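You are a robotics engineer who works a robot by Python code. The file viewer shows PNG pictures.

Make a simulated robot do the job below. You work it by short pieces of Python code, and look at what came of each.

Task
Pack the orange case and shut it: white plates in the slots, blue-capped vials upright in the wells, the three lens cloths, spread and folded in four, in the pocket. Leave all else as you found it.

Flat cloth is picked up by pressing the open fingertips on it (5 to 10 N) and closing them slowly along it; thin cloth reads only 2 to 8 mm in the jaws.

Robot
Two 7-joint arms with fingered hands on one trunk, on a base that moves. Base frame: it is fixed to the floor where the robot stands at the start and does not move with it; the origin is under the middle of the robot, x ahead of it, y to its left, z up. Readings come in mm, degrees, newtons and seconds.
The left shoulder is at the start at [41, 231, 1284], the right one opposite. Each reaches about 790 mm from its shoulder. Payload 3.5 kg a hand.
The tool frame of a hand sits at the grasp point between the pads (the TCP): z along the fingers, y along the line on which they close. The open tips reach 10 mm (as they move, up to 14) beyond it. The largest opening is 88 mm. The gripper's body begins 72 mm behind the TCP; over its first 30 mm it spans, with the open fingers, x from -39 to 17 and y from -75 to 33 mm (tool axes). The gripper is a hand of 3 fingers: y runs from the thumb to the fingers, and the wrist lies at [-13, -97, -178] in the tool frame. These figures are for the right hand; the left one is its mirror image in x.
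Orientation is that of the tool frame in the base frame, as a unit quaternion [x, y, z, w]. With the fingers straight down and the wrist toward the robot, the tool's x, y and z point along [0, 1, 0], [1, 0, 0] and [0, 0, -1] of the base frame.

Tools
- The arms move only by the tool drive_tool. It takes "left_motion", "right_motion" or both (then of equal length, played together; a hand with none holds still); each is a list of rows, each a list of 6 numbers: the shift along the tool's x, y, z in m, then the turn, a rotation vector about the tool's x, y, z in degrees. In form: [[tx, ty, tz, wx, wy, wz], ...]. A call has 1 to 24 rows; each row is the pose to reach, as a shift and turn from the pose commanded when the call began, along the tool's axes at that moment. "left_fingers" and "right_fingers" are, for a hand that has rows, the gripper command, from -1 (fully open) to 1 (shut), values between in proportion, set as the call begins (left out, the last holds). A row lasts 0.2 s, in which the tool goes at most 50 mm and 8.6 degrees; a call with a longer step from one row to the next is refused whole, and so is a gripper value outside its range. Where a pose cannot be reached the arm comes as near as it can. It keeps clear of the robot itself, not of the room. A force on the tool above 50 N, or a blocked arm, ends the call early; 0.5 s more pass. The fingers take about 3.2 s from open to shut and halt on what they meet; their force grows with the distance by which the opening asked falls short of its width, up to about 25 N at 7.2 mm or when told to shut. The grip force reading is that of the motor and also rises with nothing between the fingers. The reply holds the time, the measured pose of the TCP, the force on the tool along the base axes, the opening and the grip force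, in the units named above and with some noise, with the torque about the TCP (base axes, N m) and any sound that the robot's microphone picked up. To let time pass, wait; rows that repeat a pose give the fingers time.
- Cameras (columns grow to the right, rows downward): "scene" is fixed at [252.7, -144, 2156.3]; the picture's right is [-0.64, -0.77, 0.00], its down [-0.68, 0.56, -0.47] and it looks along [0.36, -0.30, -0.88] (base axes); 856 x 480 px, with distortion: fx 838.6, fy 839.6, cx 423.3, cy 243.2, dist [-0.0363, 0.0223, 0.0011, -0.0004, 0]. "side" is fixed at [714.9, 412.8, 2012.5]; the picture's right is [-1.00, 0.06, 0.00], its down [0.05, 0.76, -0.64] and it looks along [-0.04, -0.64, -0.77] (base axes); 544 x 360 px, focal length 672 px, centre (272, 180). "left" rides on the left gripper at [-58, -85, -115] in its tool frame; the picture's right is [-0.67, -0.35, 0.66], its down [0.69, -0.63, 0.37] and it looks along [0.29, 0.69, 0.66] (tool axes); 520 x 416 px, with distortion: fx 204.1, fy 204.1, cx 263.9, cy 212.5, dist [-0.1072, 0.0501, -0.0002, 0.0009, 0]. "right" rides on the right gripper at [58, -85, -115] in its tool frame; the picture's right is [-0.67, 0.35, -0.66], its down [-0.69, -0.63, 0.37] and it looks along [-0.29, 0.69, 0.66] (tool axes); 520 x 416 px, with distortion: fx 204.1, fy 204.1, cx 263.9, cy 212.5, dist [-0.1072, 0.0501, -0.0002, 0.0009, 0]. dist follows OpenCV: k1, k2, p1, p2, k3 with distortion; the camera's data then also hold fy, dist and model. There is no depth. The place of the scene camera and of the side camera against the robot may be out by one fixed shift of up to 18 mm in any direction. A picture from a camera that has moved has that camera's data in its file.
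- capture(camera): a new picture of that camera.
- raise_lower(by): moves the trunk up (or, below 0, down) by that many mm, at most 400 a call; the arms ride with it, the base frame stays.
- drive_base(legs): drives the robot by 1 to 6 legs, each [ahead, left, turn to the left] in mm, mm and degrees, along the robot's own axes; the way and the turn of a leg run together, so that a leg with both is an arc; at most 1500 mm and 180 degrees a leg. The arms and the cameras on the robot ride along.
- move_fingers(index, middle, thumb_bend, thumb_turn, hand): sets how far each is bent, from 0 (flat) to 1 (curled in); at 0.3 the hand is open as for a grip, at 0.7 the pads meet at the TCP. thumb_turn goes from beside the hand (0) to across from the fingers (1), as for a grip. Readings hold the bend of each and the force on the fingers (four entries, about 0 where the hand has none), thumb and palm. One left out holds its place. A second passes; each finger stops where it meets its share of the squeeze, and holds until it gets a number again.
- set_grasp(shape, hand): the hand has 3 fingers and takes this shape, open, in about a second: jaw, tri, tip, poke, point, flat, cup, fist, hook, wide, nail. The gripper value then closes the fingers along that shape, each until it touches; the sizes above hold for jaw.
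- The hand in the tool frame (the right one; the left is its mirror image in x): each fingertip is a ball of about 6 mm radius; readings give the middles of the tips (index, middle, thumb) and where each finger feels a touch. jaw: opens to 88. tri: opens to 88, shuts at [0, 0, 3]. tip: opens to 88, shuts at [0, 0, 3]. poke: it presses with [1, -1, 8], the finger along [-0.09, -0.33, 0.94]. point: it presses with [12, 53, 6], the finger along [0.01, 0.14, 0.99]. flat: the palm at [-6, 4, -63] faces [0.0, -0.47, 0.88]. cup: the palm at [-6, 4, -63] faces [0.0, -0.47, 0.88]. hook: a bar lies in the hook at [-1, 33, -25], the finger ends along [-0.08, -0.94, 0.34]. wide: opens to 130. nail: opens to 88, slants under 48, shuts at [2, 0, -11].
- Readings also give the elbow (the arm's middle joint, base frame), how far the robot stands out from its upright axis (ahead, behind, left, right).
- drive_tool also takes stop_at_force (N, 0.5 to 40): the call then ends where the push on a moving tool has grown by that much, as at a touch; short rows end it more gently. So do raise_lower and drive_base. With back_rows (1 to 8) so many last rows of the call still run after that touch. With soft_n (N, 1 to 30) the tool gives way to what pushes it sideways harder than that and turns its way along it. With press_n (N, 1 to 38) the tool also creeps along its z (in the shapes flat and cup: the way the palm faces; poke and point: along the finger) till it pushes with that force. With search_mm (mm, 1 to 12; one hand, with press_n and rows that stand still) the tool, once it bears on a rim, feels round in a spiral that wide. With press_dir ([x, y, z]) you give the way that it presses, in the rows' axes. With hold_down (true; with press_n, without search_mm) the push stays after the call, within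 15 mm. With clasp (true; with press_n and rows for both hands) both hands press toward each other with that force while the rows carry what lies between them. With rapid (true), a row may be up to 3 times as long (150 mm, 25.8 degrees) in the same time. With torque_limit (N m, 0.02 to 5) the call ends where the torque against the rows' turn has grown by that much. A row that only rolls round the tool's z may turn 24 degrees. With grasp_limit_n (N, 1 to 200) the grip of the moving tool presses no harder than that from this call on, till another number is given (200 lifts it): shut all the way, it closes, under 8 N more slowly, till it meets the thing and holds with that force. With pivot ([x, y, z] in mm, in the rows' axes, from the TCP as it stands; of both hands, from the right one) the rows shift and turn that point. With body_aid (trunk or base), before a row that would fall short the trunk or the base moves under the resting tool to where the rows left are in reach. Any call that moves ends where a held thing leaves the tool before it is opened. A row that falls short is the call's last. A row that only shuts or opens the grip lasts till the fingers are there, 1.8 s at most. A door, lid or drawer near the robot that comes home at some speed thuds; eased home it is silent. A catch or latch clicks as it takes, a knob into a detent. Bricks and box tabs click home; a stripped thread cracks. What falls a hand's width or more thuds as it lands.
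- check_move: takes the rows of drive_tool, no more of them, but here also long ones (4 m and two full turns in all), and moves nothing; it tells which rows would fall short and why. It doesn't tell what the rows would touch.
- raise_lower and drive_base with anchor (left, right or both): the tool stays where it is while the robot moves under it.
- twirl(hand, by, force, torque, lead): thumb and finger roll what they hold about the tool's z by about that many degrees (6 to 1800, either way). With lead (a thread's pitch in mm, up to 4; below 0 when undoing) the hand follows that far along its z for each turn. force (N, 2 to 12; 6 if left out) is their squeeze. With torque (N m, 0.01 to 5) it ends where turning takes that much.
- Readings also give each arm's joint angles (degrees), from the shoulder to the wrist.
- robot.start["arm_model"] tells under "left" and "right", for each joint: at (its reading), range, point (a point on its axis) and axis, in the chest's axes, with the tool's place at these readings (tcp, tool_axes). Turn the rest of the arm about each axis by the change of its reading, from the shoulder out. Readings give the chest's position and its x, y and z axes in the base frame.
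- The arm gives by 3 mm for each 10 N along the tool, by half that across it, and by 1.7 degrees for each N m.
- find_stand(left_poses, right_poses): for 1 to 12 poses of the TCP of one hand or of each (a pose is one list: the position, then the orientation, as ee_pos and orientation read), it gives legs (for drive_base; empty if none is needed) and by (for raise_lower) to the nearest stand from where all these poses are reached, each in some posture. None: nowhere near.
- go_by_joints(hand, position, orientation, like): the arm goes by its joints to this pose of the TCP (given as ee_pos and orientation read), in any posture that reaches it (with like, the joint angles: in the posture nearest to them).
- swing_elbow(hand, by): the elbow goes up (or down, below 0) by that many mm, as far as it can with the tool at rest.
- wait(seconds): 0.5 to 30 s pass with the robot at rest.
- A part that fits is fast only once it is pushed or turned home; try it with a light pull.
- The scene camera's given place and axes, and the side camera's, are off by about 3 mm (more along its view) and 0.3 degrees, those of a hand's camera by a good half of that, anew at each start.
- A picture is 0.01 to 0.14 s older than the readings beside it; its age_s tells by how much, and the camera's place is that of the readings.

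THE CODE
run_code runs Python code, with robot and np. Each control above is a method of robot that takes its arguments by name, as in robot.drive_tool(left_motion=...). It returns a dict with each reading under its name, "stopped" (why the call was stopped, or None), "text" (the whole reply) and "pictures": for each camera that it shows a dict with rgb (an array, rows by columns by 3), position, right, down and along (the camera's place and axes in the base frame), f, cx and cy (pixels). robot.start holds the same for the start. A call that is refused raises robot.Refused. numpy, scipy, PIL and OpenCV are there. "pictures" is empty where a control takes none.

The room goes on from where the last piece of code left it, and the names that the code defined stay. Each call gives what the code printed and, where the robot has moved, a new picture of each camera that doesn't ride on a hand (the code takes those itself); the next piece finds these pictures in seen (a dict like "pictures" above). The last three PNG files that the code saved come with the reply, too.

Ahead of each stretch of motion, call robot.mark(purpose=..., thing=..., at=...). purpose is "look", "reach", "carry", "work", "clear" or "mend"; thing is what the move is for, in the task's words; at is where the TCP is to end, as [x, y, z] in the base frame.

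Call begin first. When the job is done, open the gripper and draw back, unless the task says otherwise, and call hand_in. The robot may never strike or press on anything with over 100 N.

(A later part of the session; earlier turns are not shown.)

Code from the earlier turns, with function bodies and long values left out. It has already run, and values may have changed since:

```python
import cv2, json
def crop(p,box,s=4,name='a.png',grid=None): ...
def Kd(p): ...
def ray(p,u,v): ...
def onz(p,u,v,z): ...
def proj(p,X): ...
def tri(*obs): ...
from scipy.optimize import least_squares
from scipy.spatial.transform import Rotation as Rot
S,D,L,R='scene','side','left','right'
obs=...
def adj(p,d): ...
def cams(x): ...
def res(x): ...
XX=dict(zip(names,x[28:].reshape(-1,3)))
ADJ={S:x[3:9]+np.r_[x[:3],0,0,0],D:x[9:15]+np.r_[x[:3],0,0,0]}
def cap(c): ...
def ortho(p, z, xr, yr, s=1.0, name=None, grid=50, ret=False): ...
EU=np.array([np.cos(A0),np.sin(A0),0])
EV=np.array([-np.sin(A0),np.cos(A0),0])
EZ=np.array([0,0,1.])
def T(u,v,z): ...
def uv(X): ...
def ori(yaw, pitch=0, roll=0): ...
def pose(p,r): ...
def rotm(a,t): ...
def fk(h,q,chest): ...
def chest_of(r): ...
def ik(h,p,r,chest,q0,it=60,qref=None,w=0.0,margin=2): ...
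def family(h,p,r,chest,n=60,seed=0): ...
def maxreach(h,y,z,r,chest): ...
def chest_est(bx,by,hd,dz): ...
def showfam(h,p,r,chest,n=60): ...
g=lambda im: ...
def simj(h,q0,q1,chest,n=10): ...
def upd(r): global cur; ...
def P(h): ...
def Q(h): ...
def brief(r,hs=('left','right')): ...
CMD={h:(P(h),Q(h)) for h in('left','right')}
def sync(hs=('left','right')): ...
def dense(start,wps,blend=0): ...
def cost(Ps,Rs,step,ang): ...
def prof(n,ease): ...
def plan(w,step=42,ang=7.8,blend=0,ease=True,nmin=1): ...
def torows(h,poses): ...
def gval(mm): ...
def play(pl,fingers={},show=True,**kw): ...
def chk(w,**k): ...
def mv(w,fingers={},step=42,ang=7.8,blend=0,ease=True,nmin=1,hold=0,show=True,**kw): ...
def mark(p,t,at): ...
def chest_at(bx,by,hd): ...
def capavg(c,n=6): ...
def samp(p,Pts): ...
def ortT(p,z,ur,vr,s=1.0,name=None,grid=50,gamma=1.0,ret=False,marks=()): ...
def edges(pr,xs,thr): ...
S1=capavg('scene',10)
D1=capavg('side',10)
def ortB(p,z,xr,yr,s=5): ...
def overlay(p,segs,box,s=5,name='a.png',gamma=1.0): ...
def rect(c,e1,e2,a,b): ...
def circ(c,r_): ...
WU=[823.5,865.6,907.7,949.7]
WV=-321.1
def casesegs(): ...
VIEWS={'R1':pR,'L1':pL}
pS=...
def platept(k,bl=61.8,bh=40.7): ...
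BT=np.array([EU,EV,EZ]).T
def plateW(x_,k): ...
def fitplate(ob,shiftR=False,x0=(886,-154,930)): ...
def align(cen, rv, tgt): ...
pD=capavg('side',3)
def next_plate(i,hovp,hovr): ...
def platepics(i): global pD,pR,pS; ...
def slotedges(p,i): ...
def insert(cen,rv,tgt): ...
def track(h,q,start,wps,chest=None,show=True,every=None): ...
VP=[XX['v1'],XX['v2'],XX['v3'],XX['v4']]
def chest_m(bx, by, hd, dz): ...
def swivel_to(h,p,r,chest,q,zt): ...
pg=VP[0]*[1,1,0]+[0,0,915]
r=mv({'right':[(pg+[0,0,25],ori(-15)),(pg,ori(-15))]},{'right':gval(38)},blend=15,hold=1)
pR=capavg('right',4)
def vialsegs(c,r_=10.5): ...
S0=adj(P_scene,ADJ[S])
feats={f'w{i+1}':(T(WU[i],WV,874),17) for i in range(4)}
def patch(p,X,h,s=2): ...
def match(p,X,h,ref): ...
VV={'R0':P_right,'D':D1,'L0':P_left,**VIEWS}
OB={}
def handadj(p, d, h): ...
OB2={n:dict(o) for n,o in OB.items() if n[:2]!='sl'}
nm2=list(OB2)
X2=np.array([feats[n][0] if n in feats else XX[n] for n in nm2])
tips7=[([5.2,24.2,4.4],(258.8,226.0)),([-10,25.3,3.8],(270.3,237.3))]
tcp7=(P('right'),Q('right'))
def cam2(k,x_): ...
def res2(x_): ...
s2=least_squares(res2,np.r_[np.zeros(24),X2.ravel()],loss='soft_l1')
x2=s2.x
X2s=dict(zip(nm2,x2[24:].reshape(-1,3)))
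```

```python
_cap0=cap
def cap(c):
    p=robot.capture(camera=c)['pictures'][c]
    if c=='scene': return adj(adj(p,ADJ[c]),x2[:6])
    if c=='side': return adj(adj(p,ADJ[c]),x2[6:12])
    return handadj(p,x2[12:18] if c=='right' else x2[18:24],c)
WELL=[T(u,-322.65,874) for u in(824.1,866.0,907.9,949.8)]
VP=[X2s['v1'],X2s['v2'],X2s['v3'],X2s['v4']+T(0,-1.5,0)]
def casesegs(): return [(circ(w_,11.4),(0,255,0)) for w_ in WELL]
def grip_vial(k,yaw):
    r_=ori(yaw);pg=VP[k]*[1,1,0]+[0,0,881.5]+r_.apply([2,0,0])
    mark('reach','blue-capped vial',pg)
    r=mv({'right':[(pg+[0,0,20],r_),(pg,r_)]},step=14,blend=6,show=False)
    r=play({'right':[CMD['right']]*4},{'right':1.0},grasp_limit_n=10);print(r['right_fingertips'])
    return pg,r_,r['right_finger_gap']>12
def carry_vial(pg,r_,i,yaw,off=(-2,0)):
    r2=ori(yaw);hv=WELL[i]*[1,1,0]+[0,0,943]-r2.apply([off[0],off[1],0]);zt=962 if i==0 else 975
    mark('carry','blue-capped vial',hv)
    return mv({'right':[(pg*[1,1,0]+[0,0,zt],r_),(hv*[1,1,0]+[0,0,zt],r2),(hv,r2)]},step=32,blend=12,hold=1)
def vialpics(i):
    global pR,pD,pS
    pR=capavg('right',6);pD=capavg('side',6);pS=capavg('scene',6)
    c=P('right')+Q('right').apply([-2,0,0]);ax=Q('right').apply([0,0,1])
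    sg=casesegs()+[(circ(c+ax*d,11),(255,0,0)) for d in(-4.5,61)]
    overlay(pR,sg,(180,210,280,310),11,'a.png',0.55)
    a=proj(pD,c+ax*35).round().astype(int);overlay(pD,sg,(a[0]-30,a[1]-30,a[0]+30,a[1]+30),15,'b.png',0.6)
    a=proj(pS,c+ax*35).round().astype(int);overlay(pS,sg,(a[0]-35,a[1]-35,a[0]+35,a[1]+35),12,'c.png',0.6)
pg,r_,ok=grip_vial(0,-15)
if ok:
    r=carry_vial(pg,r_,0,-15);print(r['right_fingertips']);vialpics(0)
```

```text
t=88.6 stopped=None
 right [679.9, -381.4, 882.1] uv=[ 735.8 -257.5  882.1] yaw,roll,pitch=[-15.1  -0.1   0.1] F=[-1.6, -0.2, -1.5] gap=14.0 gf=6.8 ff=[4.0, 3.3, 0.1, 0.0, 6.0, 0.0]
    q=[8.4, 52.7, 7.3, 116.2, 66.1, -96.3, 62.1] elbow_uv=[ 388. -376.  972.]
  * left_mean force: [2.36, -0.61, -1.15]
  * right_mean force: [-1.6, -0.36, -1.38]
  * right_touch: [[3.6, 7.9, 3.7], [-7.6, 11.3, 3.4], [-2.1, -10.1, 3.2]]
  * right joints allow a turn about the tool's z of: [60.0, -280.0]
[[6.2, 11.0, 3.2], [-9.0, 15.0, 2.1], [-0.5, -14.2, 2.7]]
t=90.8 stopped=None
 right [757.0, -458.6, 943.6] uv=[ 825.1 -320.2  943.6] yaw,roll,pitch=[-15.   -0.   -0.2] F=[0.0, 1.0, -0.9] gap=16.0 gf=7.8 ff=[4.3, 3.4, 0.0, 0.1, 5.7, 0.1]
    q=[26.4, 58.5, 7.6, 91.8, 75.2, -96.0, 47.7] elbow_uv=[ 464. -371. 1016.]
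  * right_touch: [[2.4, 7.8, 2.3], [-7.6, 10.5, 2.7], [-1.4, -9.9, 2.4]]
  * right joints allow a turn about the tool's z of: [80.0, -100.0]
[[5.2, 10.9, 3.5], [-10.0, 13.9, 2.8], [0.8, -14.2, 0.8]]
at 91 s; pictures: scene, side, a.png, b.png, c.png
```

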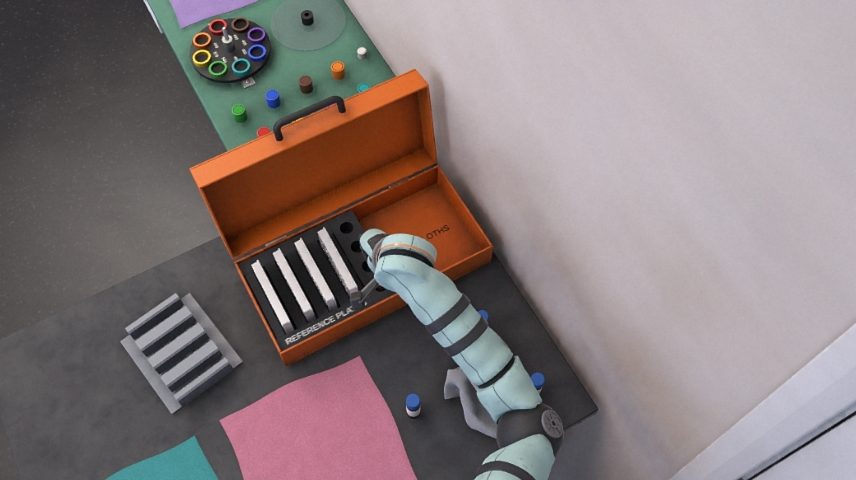

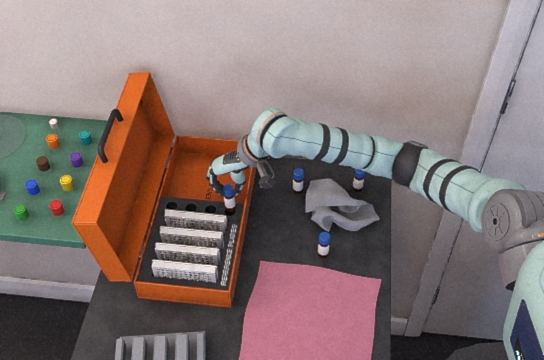

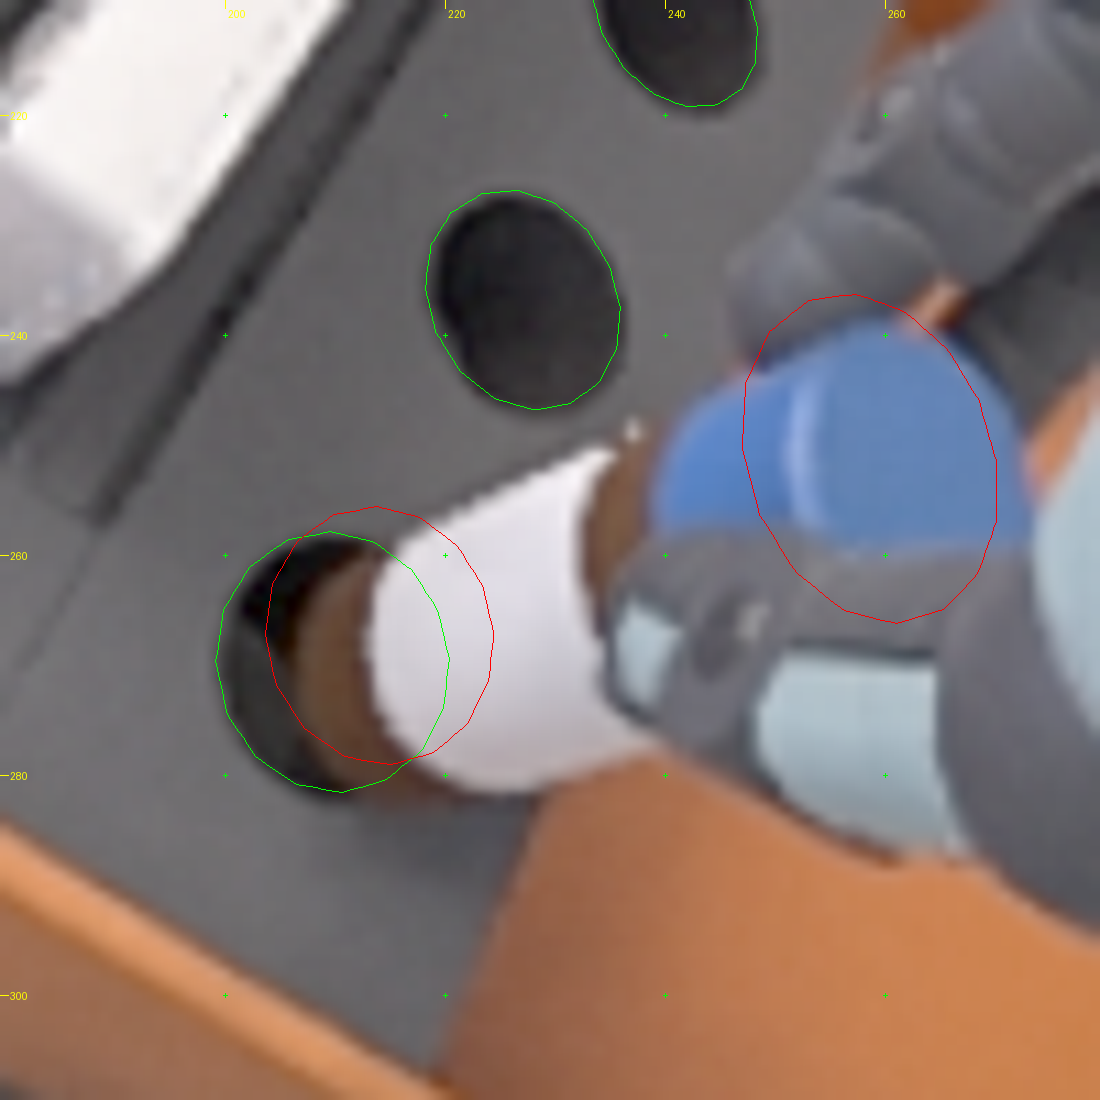

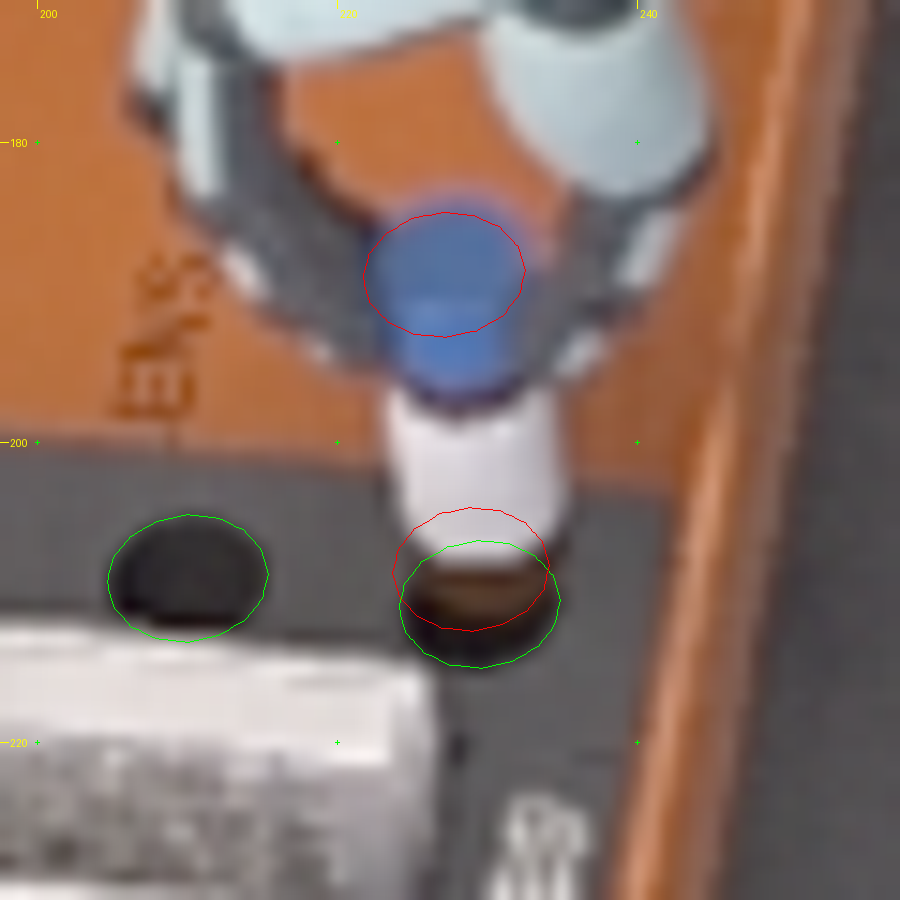

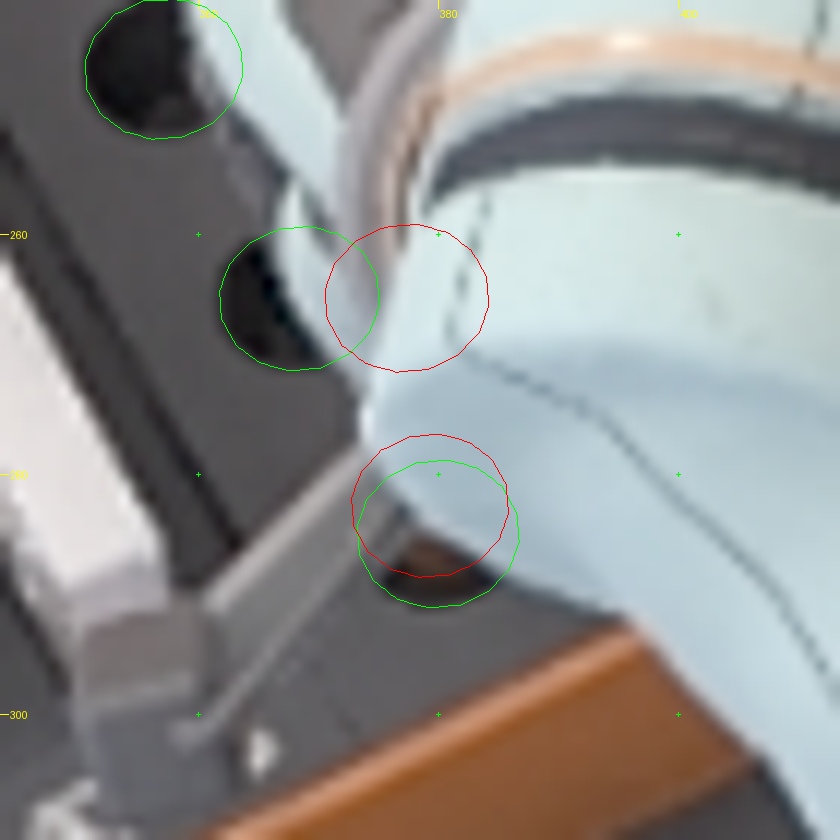

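```python
def px(pts,o,s): return np.array(pts,float)/s+o-0.5
def axis_of(a): d=np.array([a[0],a[1],1.]);return BT@d/np.linalg.norm(d)
def ringd(p,B,d,h,r_,pts):
    e1=np.cross(d,EV);e1/=np.linalg.norm(e1);e2=np.cross(d,e1);t=np.linspace(0,2*np.pi,91)
    q=proj(p,B+d*h+r_*(np.outer(np.cos(t),e1)+np.outer(np.sin(t),e2)))
    c=q[:-1].astype('f4').reshape(-1,1,2)*100
    return [cv2.pointPolygonTest(c,(float(a[0]*100),float(a[1]*100)),True)/100 for a in pts]
def sild(p,B,d,r_,pts):
    out=[]
    for a in pts:
        o,y=ray(p,*a);n=np.cross(y,d);n/=np.linalg.norm(n);out.append((abs((o-B)@n)-r_)*p['f']/np.linalg.norm(o-B-30*d))
    return out
def vres(p,B,d,dm,o):
    rl,h0,h1,rc,H,hc=dm;r_=[]
    if 'l0' in o:r_+=ringd(p,B,d,h0,rl,o['l0'])
    if 'l1' in o:r_+=ringd(p,B,d,h1,rl,o['l1'])
    if 'sil' in o:r_+=sild(p,B,d,rl,o['sil'])
    if 'top' in o:r_+=ringd(p,B,d,H,rc,o['top'])
    if 'cap0' in o:r_+=ringd(p,B,d,hc,rc,o['cap0'])
    return r_
pR7=handadj(VIEWS['R7'],x2[12:18],'R')
o7={k:px(v,(150,170),6) for k,v in dict(l0=[(272,612),(283,570),(281,650),(305,675)],sil=[(345,528),(380,513),(380,673),(420,657)],l1=[(360,570),(368,610),(370,533)],top=[(500,468),(545,490),(572,550),(560,600)],cap0=[(388,565),(397,530),(400,613)]).items()}
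oh={k:px(v,(180,210),11) for k,v in dict(l0=[(368,640),(375,575),(385,735),(430,775)],sil=[(450,513),(520,478),(590,447),(560,785),(640,752)],l1=[(578,545),(585,490),(590,600)],top=[(900,322),(960,352),(1010,415),(1033,490)],cap0=[(652,500),(670,440),(710,398)]).items()}
od={k:px(v,(198,171),15) for k,v in dict(sil=[(387,430),(395,490),(559,430),(565,490)],l0=[(480,571),(430,558),(530,553)],top=[(455,188)]).items()}
def rs(x_):
    dm=x_[5:11];B=BT@x_[:3];d=axis_of(x_[3:5])
    return np.r_[vres(pR,B,d,dm,oh),vres(pD,B,d,dm,od),vres(pR7,VP[0]*[1,1,0]+T(*x_[11:13],821.5),EZ,dm,o7),x_[11:13]/2,(x_[2]-(P('right')[2]-60.6))/2]
s=least_squares(rs,[824,-323,883,0,0,11,8,40,10.5,65,52,0,0],diff_step=None,x_scale=[1,1,1,.02,.02]+[1]*8,jac='3-point',**{}) if False else None
def lsq(f,x0,st):
    x_=np.array(x0,float);st=np.array(st,float)
    for it in range(25):
        r0=f(x_);J=np.array([(f(x_+e*st)-f(x_-e*st))/2 for e in np.eye(len(x_))]).T
        x_=x_-0.8*st*np.linalg.solve(J.T@J+1e-5*np.eye(len(x_)),J.T@r0)
    return x_,f(x_),np.sqrt(np.diag(np.linalg.inv(J.T@J+1e-9*np.eye(len(x_)))))*st*0.3
xv,rv,sd=lsq(rs,[824,-323,883,0,0,11,8,40,10.5,65,52,0,0],[.2,.2,.2,.004,.004]+[.2]*8)
print(np.round(xv,3).tolist(),'\n',np.round(sd,2).tolist(),'\n',rv.round(1))
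DM=xv[5:11]
```

```text
[822.785, -326.708, 882.613, 0.05, 0.008, 11.643, 11.526, 42.504, 10.893, 65.149, 49.933, 0.472, -1.351] 
 [0.37, 0.37, 0.52, 0.01, 0.01, 0.1, 0.76, 0.68, 0.2, 0.65, 0.71, 0.3, 0.27] 
 [ 0.7 -0.1 -0.3  0.2 -0.2 -0.2 -0.  -0.   0.1 -0.2  0.3 -0.3 -0.1 -0.1 -0.1  0.1  0.   0.2  0.1 -0.7 -0.5 -0.4 -0.1  0.1  0.2 -0.  -0.2  0.4  0.4 -0.  -0.4  0.3  0.2
  0.2  0.2  0.1  0.5 -0.4 -0.5  0.1  0.3  0.3  0.   0.3 -0.5  0.2 -0.7 -0.2]
at 91 s; pictures: none, as the robot has not moved
```

```python
def fitvial(views,x0):
    def f(x_):
        B=BT@x_[:3];d=axis_of(x_[3:5])
        return np.r_[sum([vres(p,B,d,DM,o) for p,o in views],[]),x_[3:5]*3,(x_[2]-x0[2])/4]
    x_,rv,sd=lsq(f,list(x0)+[0,0],[.2,.2,.2,.004,.004]);print(np.round(x_,3).tolist(),np.round(sd,3).tolist(),'rms',np.sqrt(np.mean(rv**2)).round(2));return x_
def vial_in(xv,i,k=0.85):
    d=axis_of(np.array(xv[3:5])*k);ax=np.cross(d,EZ);dR=Rot.from_rotvec(ax)
    B=BT@xv[:3];tg=WELL[i]+[0,0,4];pn_=tg+dR.apply(P('right')-B)
    pa=CMD['right'][0]+pn_-P('right');ra=dR*CMD['right'][1];z0=pn_[2]
    mark('carry','blue-capped vial',pa-[0,0,52])
    mv({'right':[(pa,ra)]},step=3,nmin=3,hold=1,show=False)
    r=mv({'right':[(pa-[0,0,9],ra),(pa-[0,0,54],ra)]},step=4,ease=False,stop_at_force=5)
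    print('foot z',878-(z0-P('right')[2]),r['right_fingertips'])
    return 878-(z0-P('right')[2])
zf=vial_in(xv,0)
pR=capavg('right',3);crop(g(pR['rgb']),(160,190,300,330),7,'a.png',20)
pD=capavg('side',3);crop(g(pD['rgb']),(190,170,270,240),12,'b.png',20)
```

```text
t=94.6 stopped=stopped in row 12 (right hand): the force on the tool changed by as much as was asked; the commanded pose now lies on the row's line, as far along as the tool got
 right [756.8, -454.5, 902.5] uv=[ 824.2 -316.2  902.5] yaw,roll,pitch=[-15.1   0.5   2. ] F=[-1.1, 1.0, -0.1] gap=15.2 gf=10.1 ff=[5.0, 5.0, 0.0, 0.1, 8.0, 0.0]
    q=[22.2, 53.6, 8.3, 92.4, 67.5, -88.3, 44.0] elbow_uv=[ 448. -363.  989.]
  * right_touch: [[1.9, 8.2, 3.5], [-8.1, 10.7, 3.1], [-1.7, -10.2, 2.3]]
  * right joints allow a turn about the tool's z of: [130.0, -100.0]
  * stopped in row 12 (right hand): the force on the tool changed by as much as was asked; the commanded pose now lies on the row's line, as far along as the tool got
foot z 841.426454489897 [[5.7, 10.5, 2.1], [-8.5, 15.2, 1.8], [0.0, -13.8, 2.3]]
at 95 s; pictures: scene, side, a.png, b.png
```

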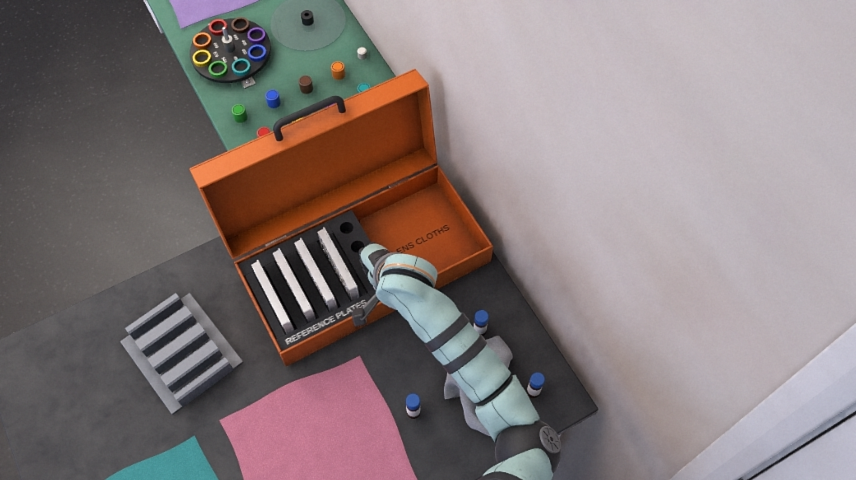

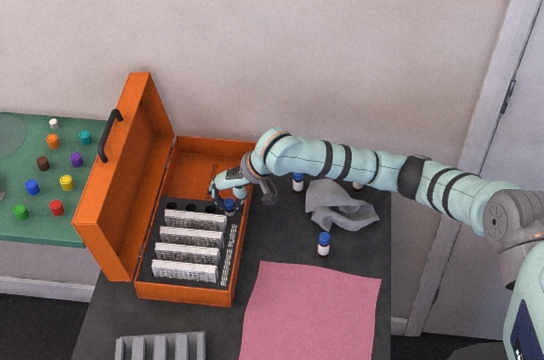

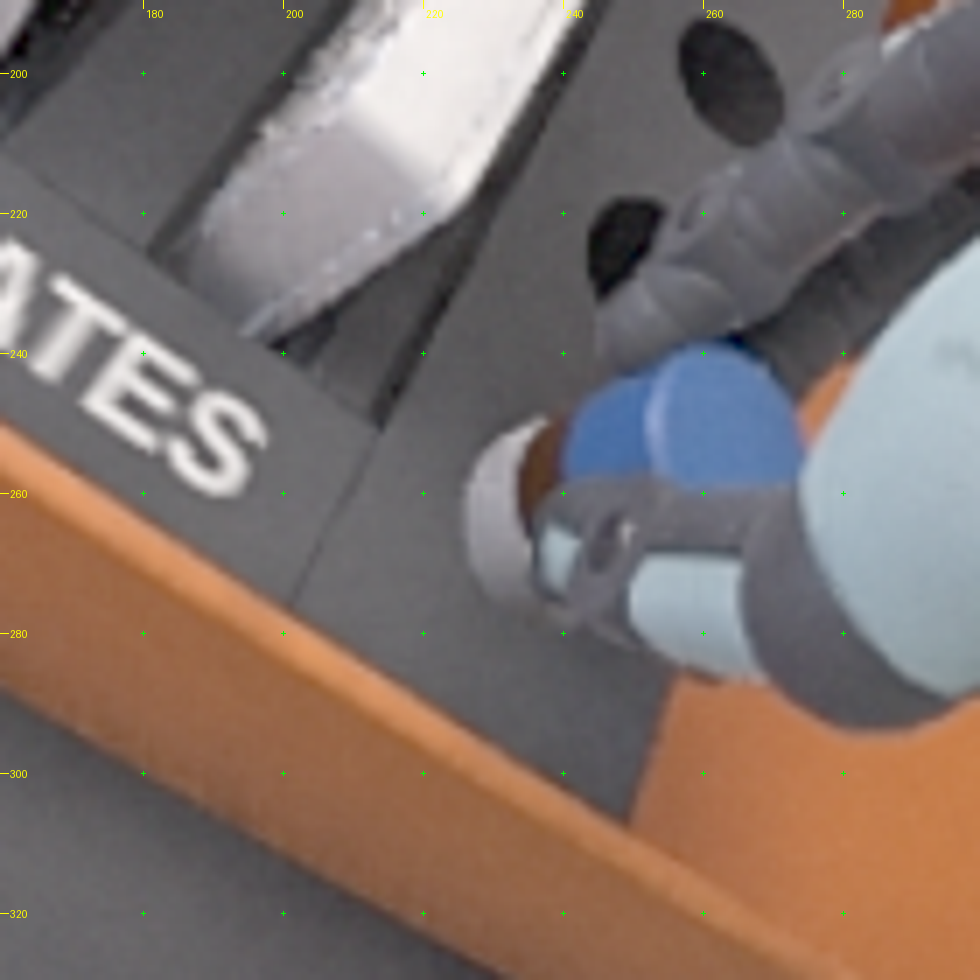

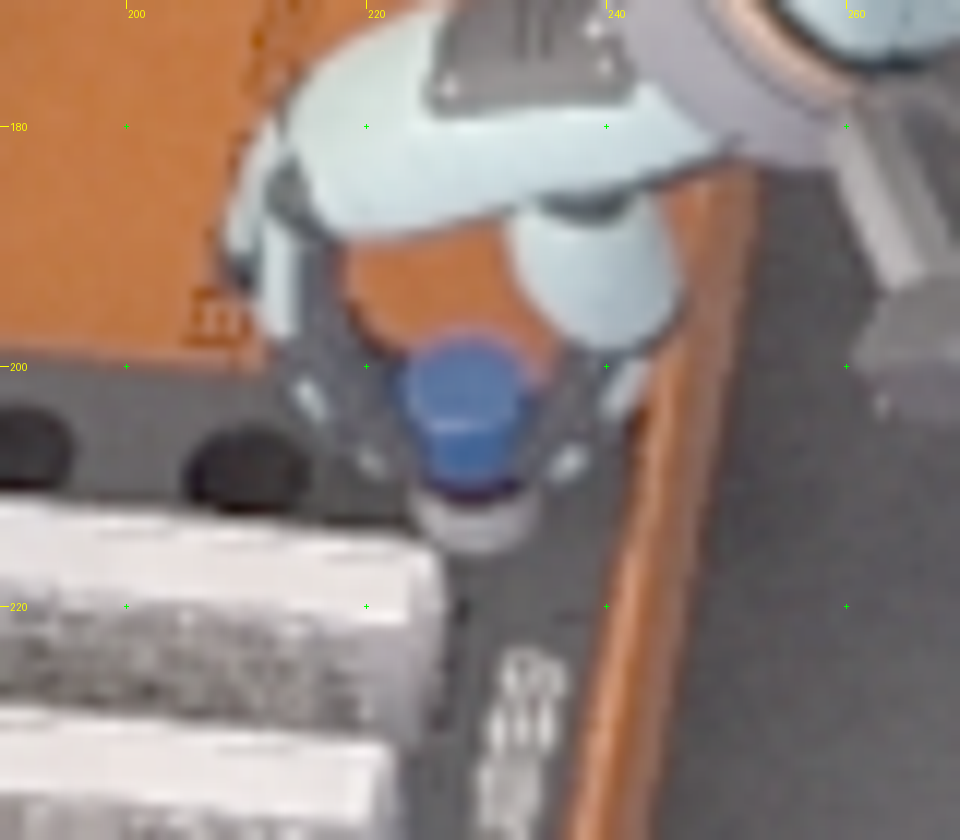

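```python
def to_vial(k,yaw):
    p0,r0=CMD['right'];r_=ori(yaw);pg=VP[k]*[1,1,0]+[0,0,908]+r_.apply([2,0,0])
    mark('clear','blue-capped vial',p0+[0,0,35])
    play({'right':[CMD['right']]*2},{'right':gval(30)},show=False)
    mark('reach','blue-capped vial',pg)
    w={'right':[(p0*[1,1,0]+[0,0,945],r0),(pg*[1,1,0]+[0,0,945],r_),(pg,r_)]}
    c=chk(w,blend=14)
    if 'every row' not in c: print(c);return
    mv({'right':[(p0*[1,1,0]+[0,0,925],r0)]},step=20,ease=False,show=False)
    r=mv(w,{'right':gval(38)},blend=14,hold=1)
    global pR
    pR=capavg('right',6)
    c=VP[k]*[1,1,0]
    overlay(pR,[(circ(c+[0,0,821.5+h],rr),(255,0,0)) for h,rr in((DM[1],DM[0]),(DM[2],DM[0]),(DM[4],DM[3]))],(180,220,270,300),12,'a.png',0.7)
to_vial(1,-5)
```

```text
t=98.9 stopped=None
 right [562.5, -374.1, 906.8] uv=[ 618.9 -270.7  906.8] yaw,roll,pitch=[-4.9  0.1  0.4] F=[0.6, 1.4, 2.1] gap=38.4 gf=0.0 ff=[0.0, 0.0, 0.0, 0.1, 0.1, 0.1]
    q=[-15.3, 48.6, 28.1, 136.1, 78.7, -96.6, 49.6] elbow_uv=[ 275. -391.  974.]
  * right joints allow a turn about the tool's z of: [50.0, -280.0]
at 99 s; pictures: scene, side, a.png
```

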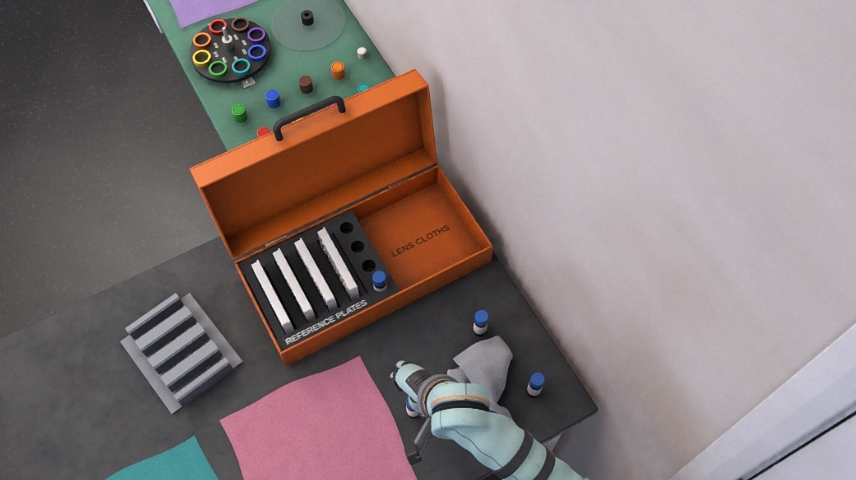

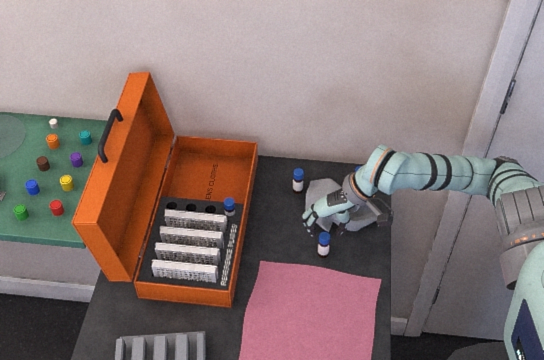

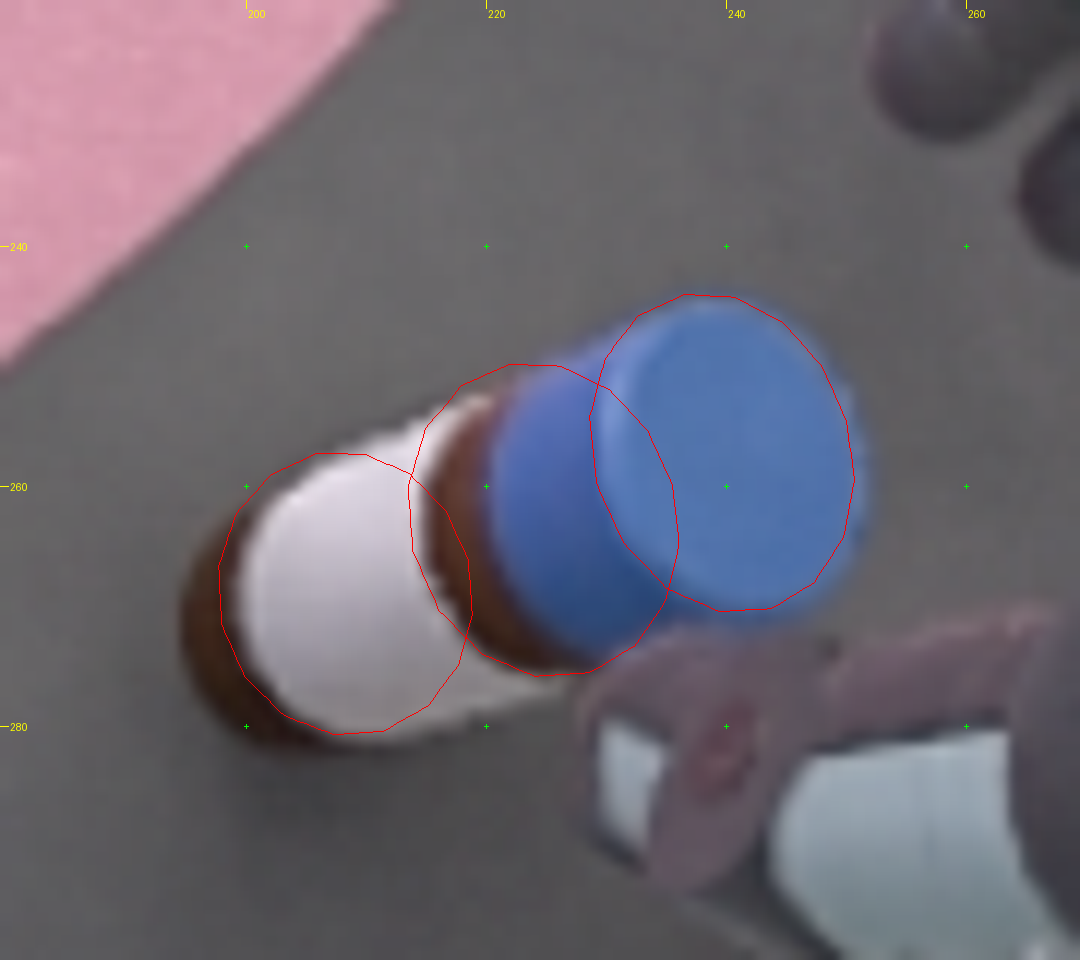

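```python
sync(['right'])
for k in(1,2,3): VP[k]=VP[k]+T(0.3,-1.3,0)
def grip_vial(k,yaw):
    r_=ori(yaw);pg=VP[k]*[1,1,0]+[0,0,881.5]+r_.apply([1.2,0,0])
    mark('reach','blue-capped vial',pg)
    r=mv({'right':[(pg+[0,0,14],r_),(pg,r_)]},step=12,blend=5,show=False)
    r=play({'right':[CMD['right']]*4},{'right':1.0},grasp_limit_n=10,show=False);print(r['right_finger_gap'],r['right_touch'])
    return pg,r_,r['right_finger_gap']>12
def carry_vial(pg,r_,i,yaw,off=(-2,0)):
    r2=ori(yaw,1.5);hv=WELL[i]*[1,1,0]+[0,0,943]-r2.apply([off[0],off[1],0]);zt=985
    mark('carry','blue-capped vial',hv)
    w={'right':[(pg*[1,1,0]+[0,0,930],r_),((pg*.7+hv*.3)*[1,1,0]+[0,0,zt],r_),(hv*[1,1,0]+[0,0,zt],r2),(hv,r2)]}
    c=chk(w,blend=12)
    if 'every row' not in c: print(c);return
    return mv(w,step=34,blend=12,hold=1)
def vialpics(i):
    global pR,pD,pS,OD
    pR=capavg('right',6);pD=capavg('side',6)
    c=P('right')+Q('right').apply([-2,0,0]);ax=Q('right').apply([0,0,1])
    overlay(pR,casesegs(),(180,210,280,310),11,'a.png',0.55)
    a=proj(pD,c+ax*35).round().astype(int);OD=(a[0]-30,a[1]-30);print('side origin',OD);overlay(pD,casesegs(),(a[0]-30,a[1]-30,a[0]+30,a[1]+30),15,'b.png',0.6)
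pg,r_,ok=grip_vial(1,-5)
if ok:
    r=carry_vial(pg,r_,1,-38);vialpics(1)
```

```text
15.2 [[4.2, 8.2, 2.8], [-7.5, 6.5, 2.8], [0.3, -13.5, 2.2]]
t=105.6 stopped=None
 right [799.6, -466.4, 942.5] uv=[ 868.4 -320.5  942.5] yaw,roll,pitch=[-37.7  -0.3   1.4] F=[-1.8, 0.5, 0.4] gap=13.2 gf=7.3 ff=[4.4, 2.8, 0.0, 0.0, 7.0, 0.1]
    q=[38.1, 60.1, -8.2, 83.8, 64.1, -98.1, 75.1] elbow_uv=[ 503. -355. 1042.]
  * right_touch: [[4.0, 8.0, 3.4], [-7.5, 6.9, 4.5], [-1.0, -13.1, 3.6]]
  * right joints allow a turn about the tool's z of: [90.0, -90.0]
side origin (np.int64(178), np.int64(169))
at 106 s; pictures: scene, side, a.png, b.png
```

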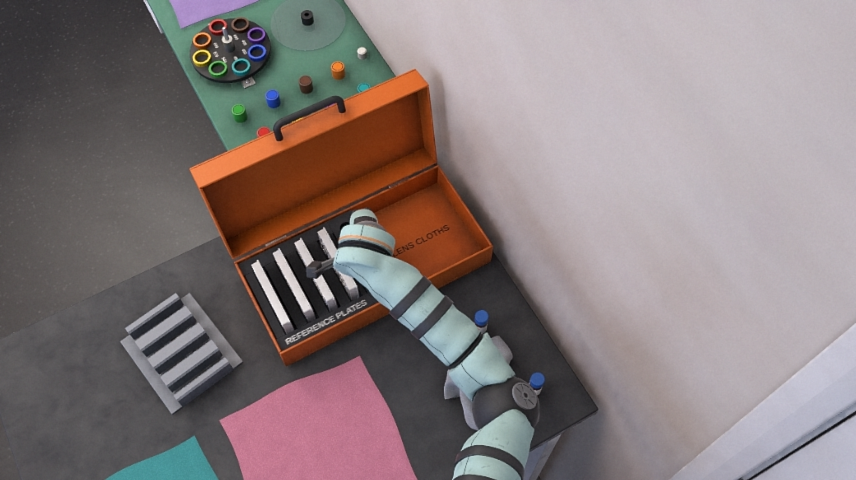

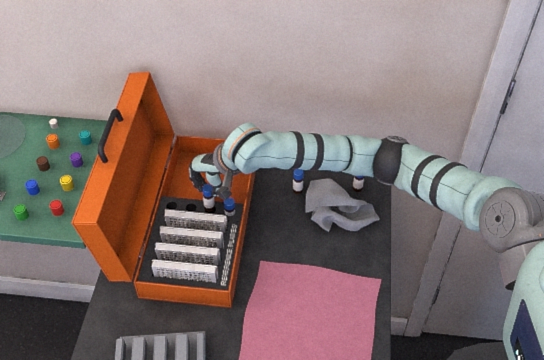

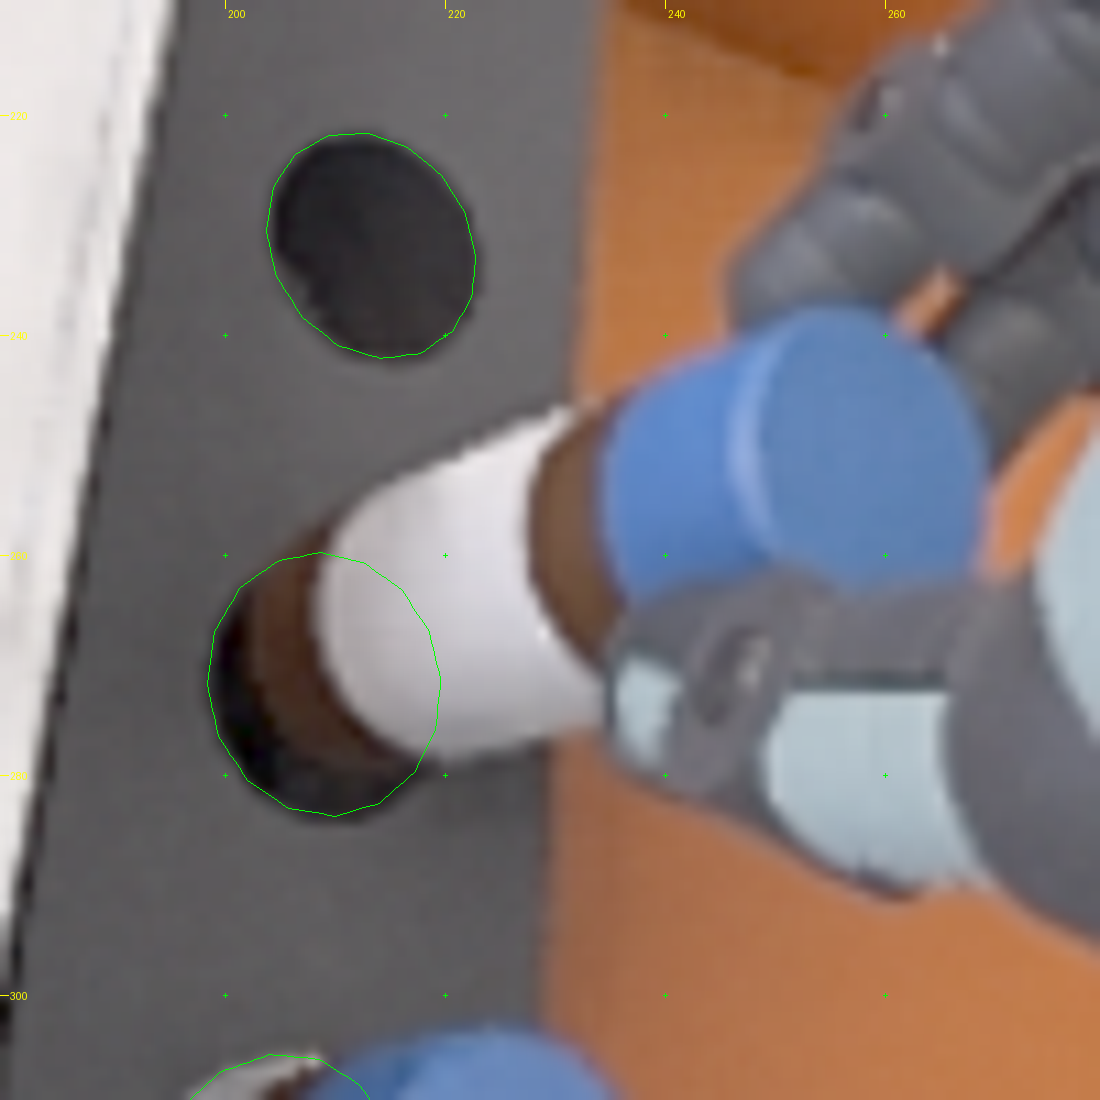

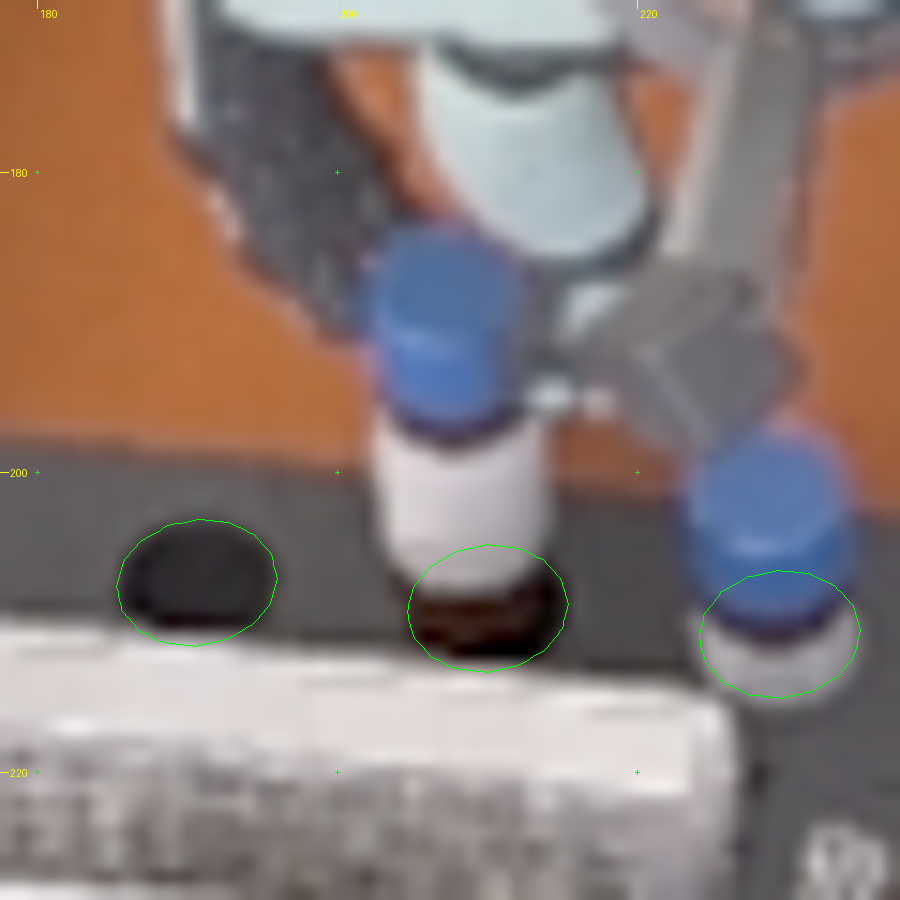

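```python
oh={k:px(v,(180,210),11) for k,v in dict(l0=[(315,600),(325,545),(330,680),(380,742)],sil=[(400,480),(470,446),(545,410),(480,755),(570,732)],l1=[(528,530),(537,460),(545,630),(585,675)],top=[(850,305),(915,337),(965,400),(988,470)],cap0=[(602,490),(612,425),(620,585)]).items()}
od={k:px(v,OD,15) for k,v in dict(sil=[(375,460),(383,520),(547,450),(551,510)],l0=[(470,596),(420,583),(520,575)],top=[(440,226)]).items()}
xv=fitvial([(pR,oh),(pD,od)],[866,-322,P('right')[2]-60.5])
if np.hypot(xv[0]-866,xv[1]+322.6)<6:
    zf=vial_in(xv,1)
    if zf<845: to_vial(3,-15)
```

```text
[867.961, -321.821, 882.741, -0.027, 0.012] [0.199, 0.315, 0.546, 0.006, 0.006] rms 0.28
t=109.4 stopped=stopped in row 11 (right hand): the force on the tool changed by as much as was asked; the commanded pose now lies on the row's line, as far along as the tool got
 right [798.4, -467.2, 902.2] uv=[ 867.4 -321.5  902.2] yaw,roll,pitch=[-37.7  -0.4   0.1] F=[-1.2, 0.5, -0.2] gap=15.2 gf=8.2 ff=[5.6, 3.0, 0.1, 0.0, 8.1, 0.0]
    q=[36.0, 57.9, -9.5, 81.0, 60.7, -92.8, 73.1] elbow_uv=[ 498. -351. 1027.]
  * right_touch: [[4.4, 8.1, 2.6], [-7.1, 6.6, 2.0], [0.5, -13.0, 2.9]]
  * right joints allow a turn about the tool's z of: [90.0, -90.0]
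  * stopped in row 11 (right hand): the force on the tool changed by as much as was asked; the commanded pose now lies on the row's line, as far along as the tool got
foot z 842.4568955355006 [[5.2, 11.9, 3.4], [-8.8, 10.6, 3.0], [0.8, -17.3, 2.5]]
t=114.2 stopped=None
 right [465.3, -547.0, 907.1] uv=[ 553.2 -457.9  907.1] yaw,roll,pitch=[-15.3   0.3  -0. ] F=[-0.6, 1.7, 0.4] gap=36.8 gf=0.1 ff=[0.0, 0.0, 0.1, 0.0, 0.1, 0.0]
    q=[-32.2, 44.1, 53.9, 116.4, 92.5, -86.4, 20.4] elbow_uv=[ 190. -388. 1002.]
  * right joints allow a turn about the tool's z of: [90.0, -110.0]
at 114 s; pictures: scene, side, a.png
```

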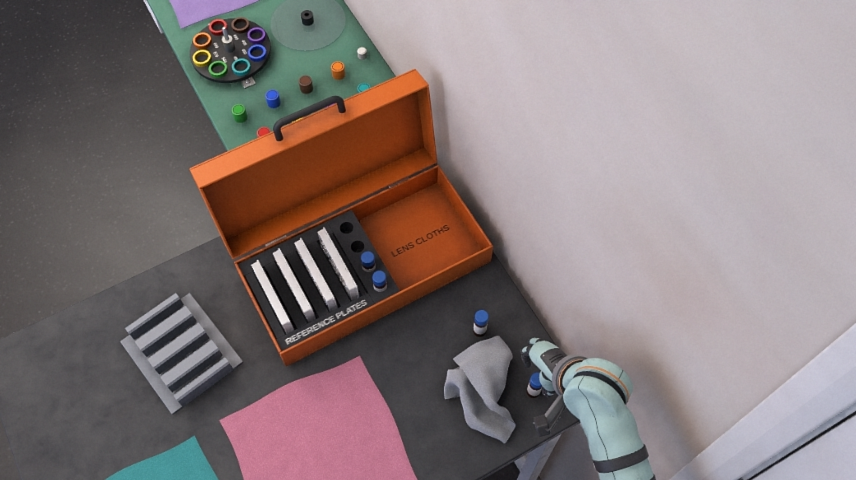

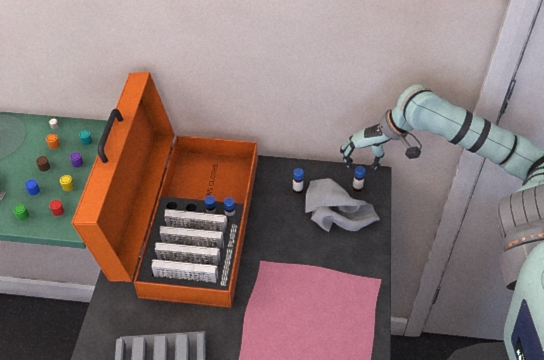

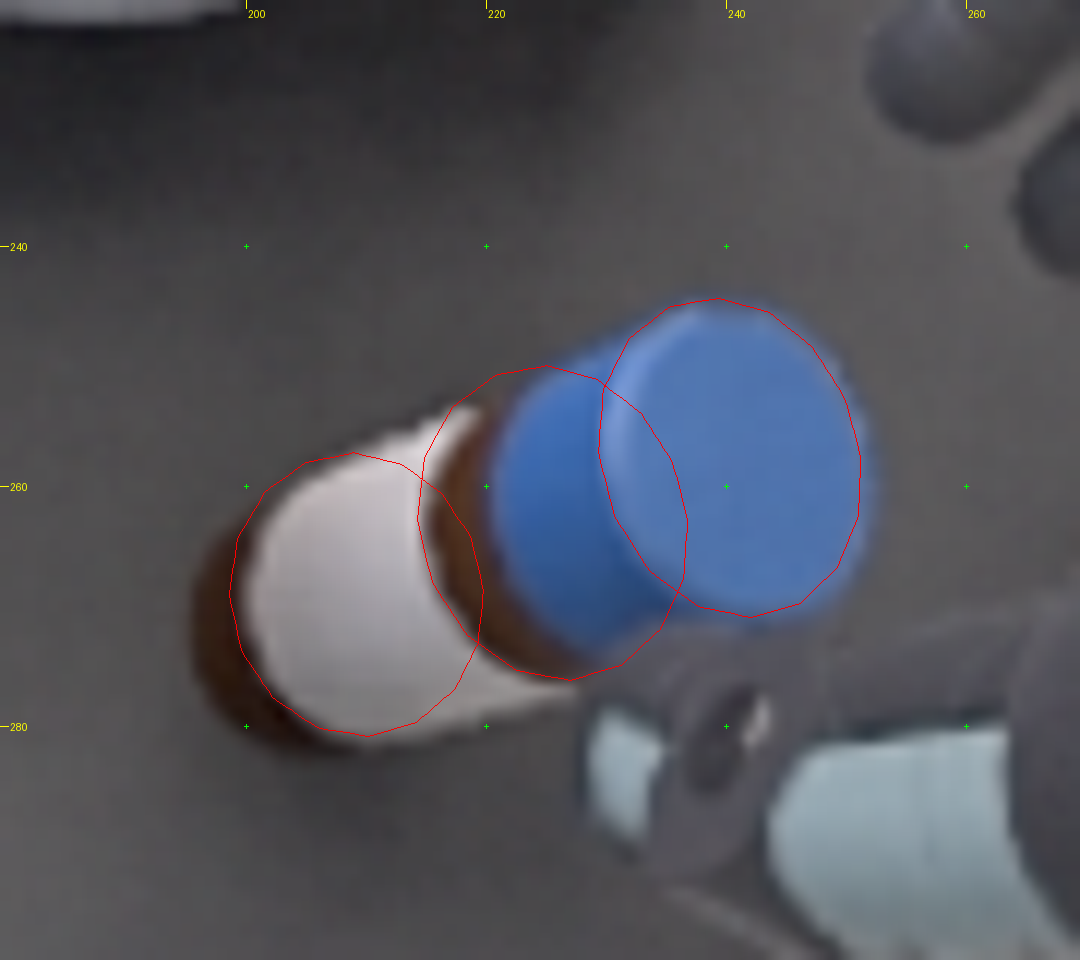

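```python
sync(['right']);VP[3]=VP[3]+T(0.2,-0.6,0)
pg,r_,ok=grip_vial(3,-15)
if ok:
    r=carry_vial(pg,r_,2,-38,off=(-1,-1));vialpics(2)
```

```text
14.0 [[4.0, 8.6, 3.8], [-5.9, 7.5, 4.1], [0.6, -11.5, 2.0]]
t=121.4 stopped=None
 right [840.0, -475.1, 942.9] uv=[ 909.7 -322.   942.9] yaw,roll,pitch=[-37.9  -0.2   1.7] F=[-1.6, -0.2, 1.0] gap=14.0 gf=10.1 ff=[6.5, 3.0, 0.0, 0.0, 9.0, 0.1]
    q=[48.8, 61.2, -20.1, 70.6, 64.0, -88.7, 71.0] elbow_uv=[ 533. -340. 1070.]
  * right_touch: [[4.4, 9.3, 2.5], [-6.2, 7.9, 2.8], [0.1, -11.6, 2.6]]
  * right joints allow a turn about the tool's z of: [70.0, -70.0]
side origin (np.int64(158), np.int64(167))
at 121 s; pictures: scene, side, a.png, b.png
```

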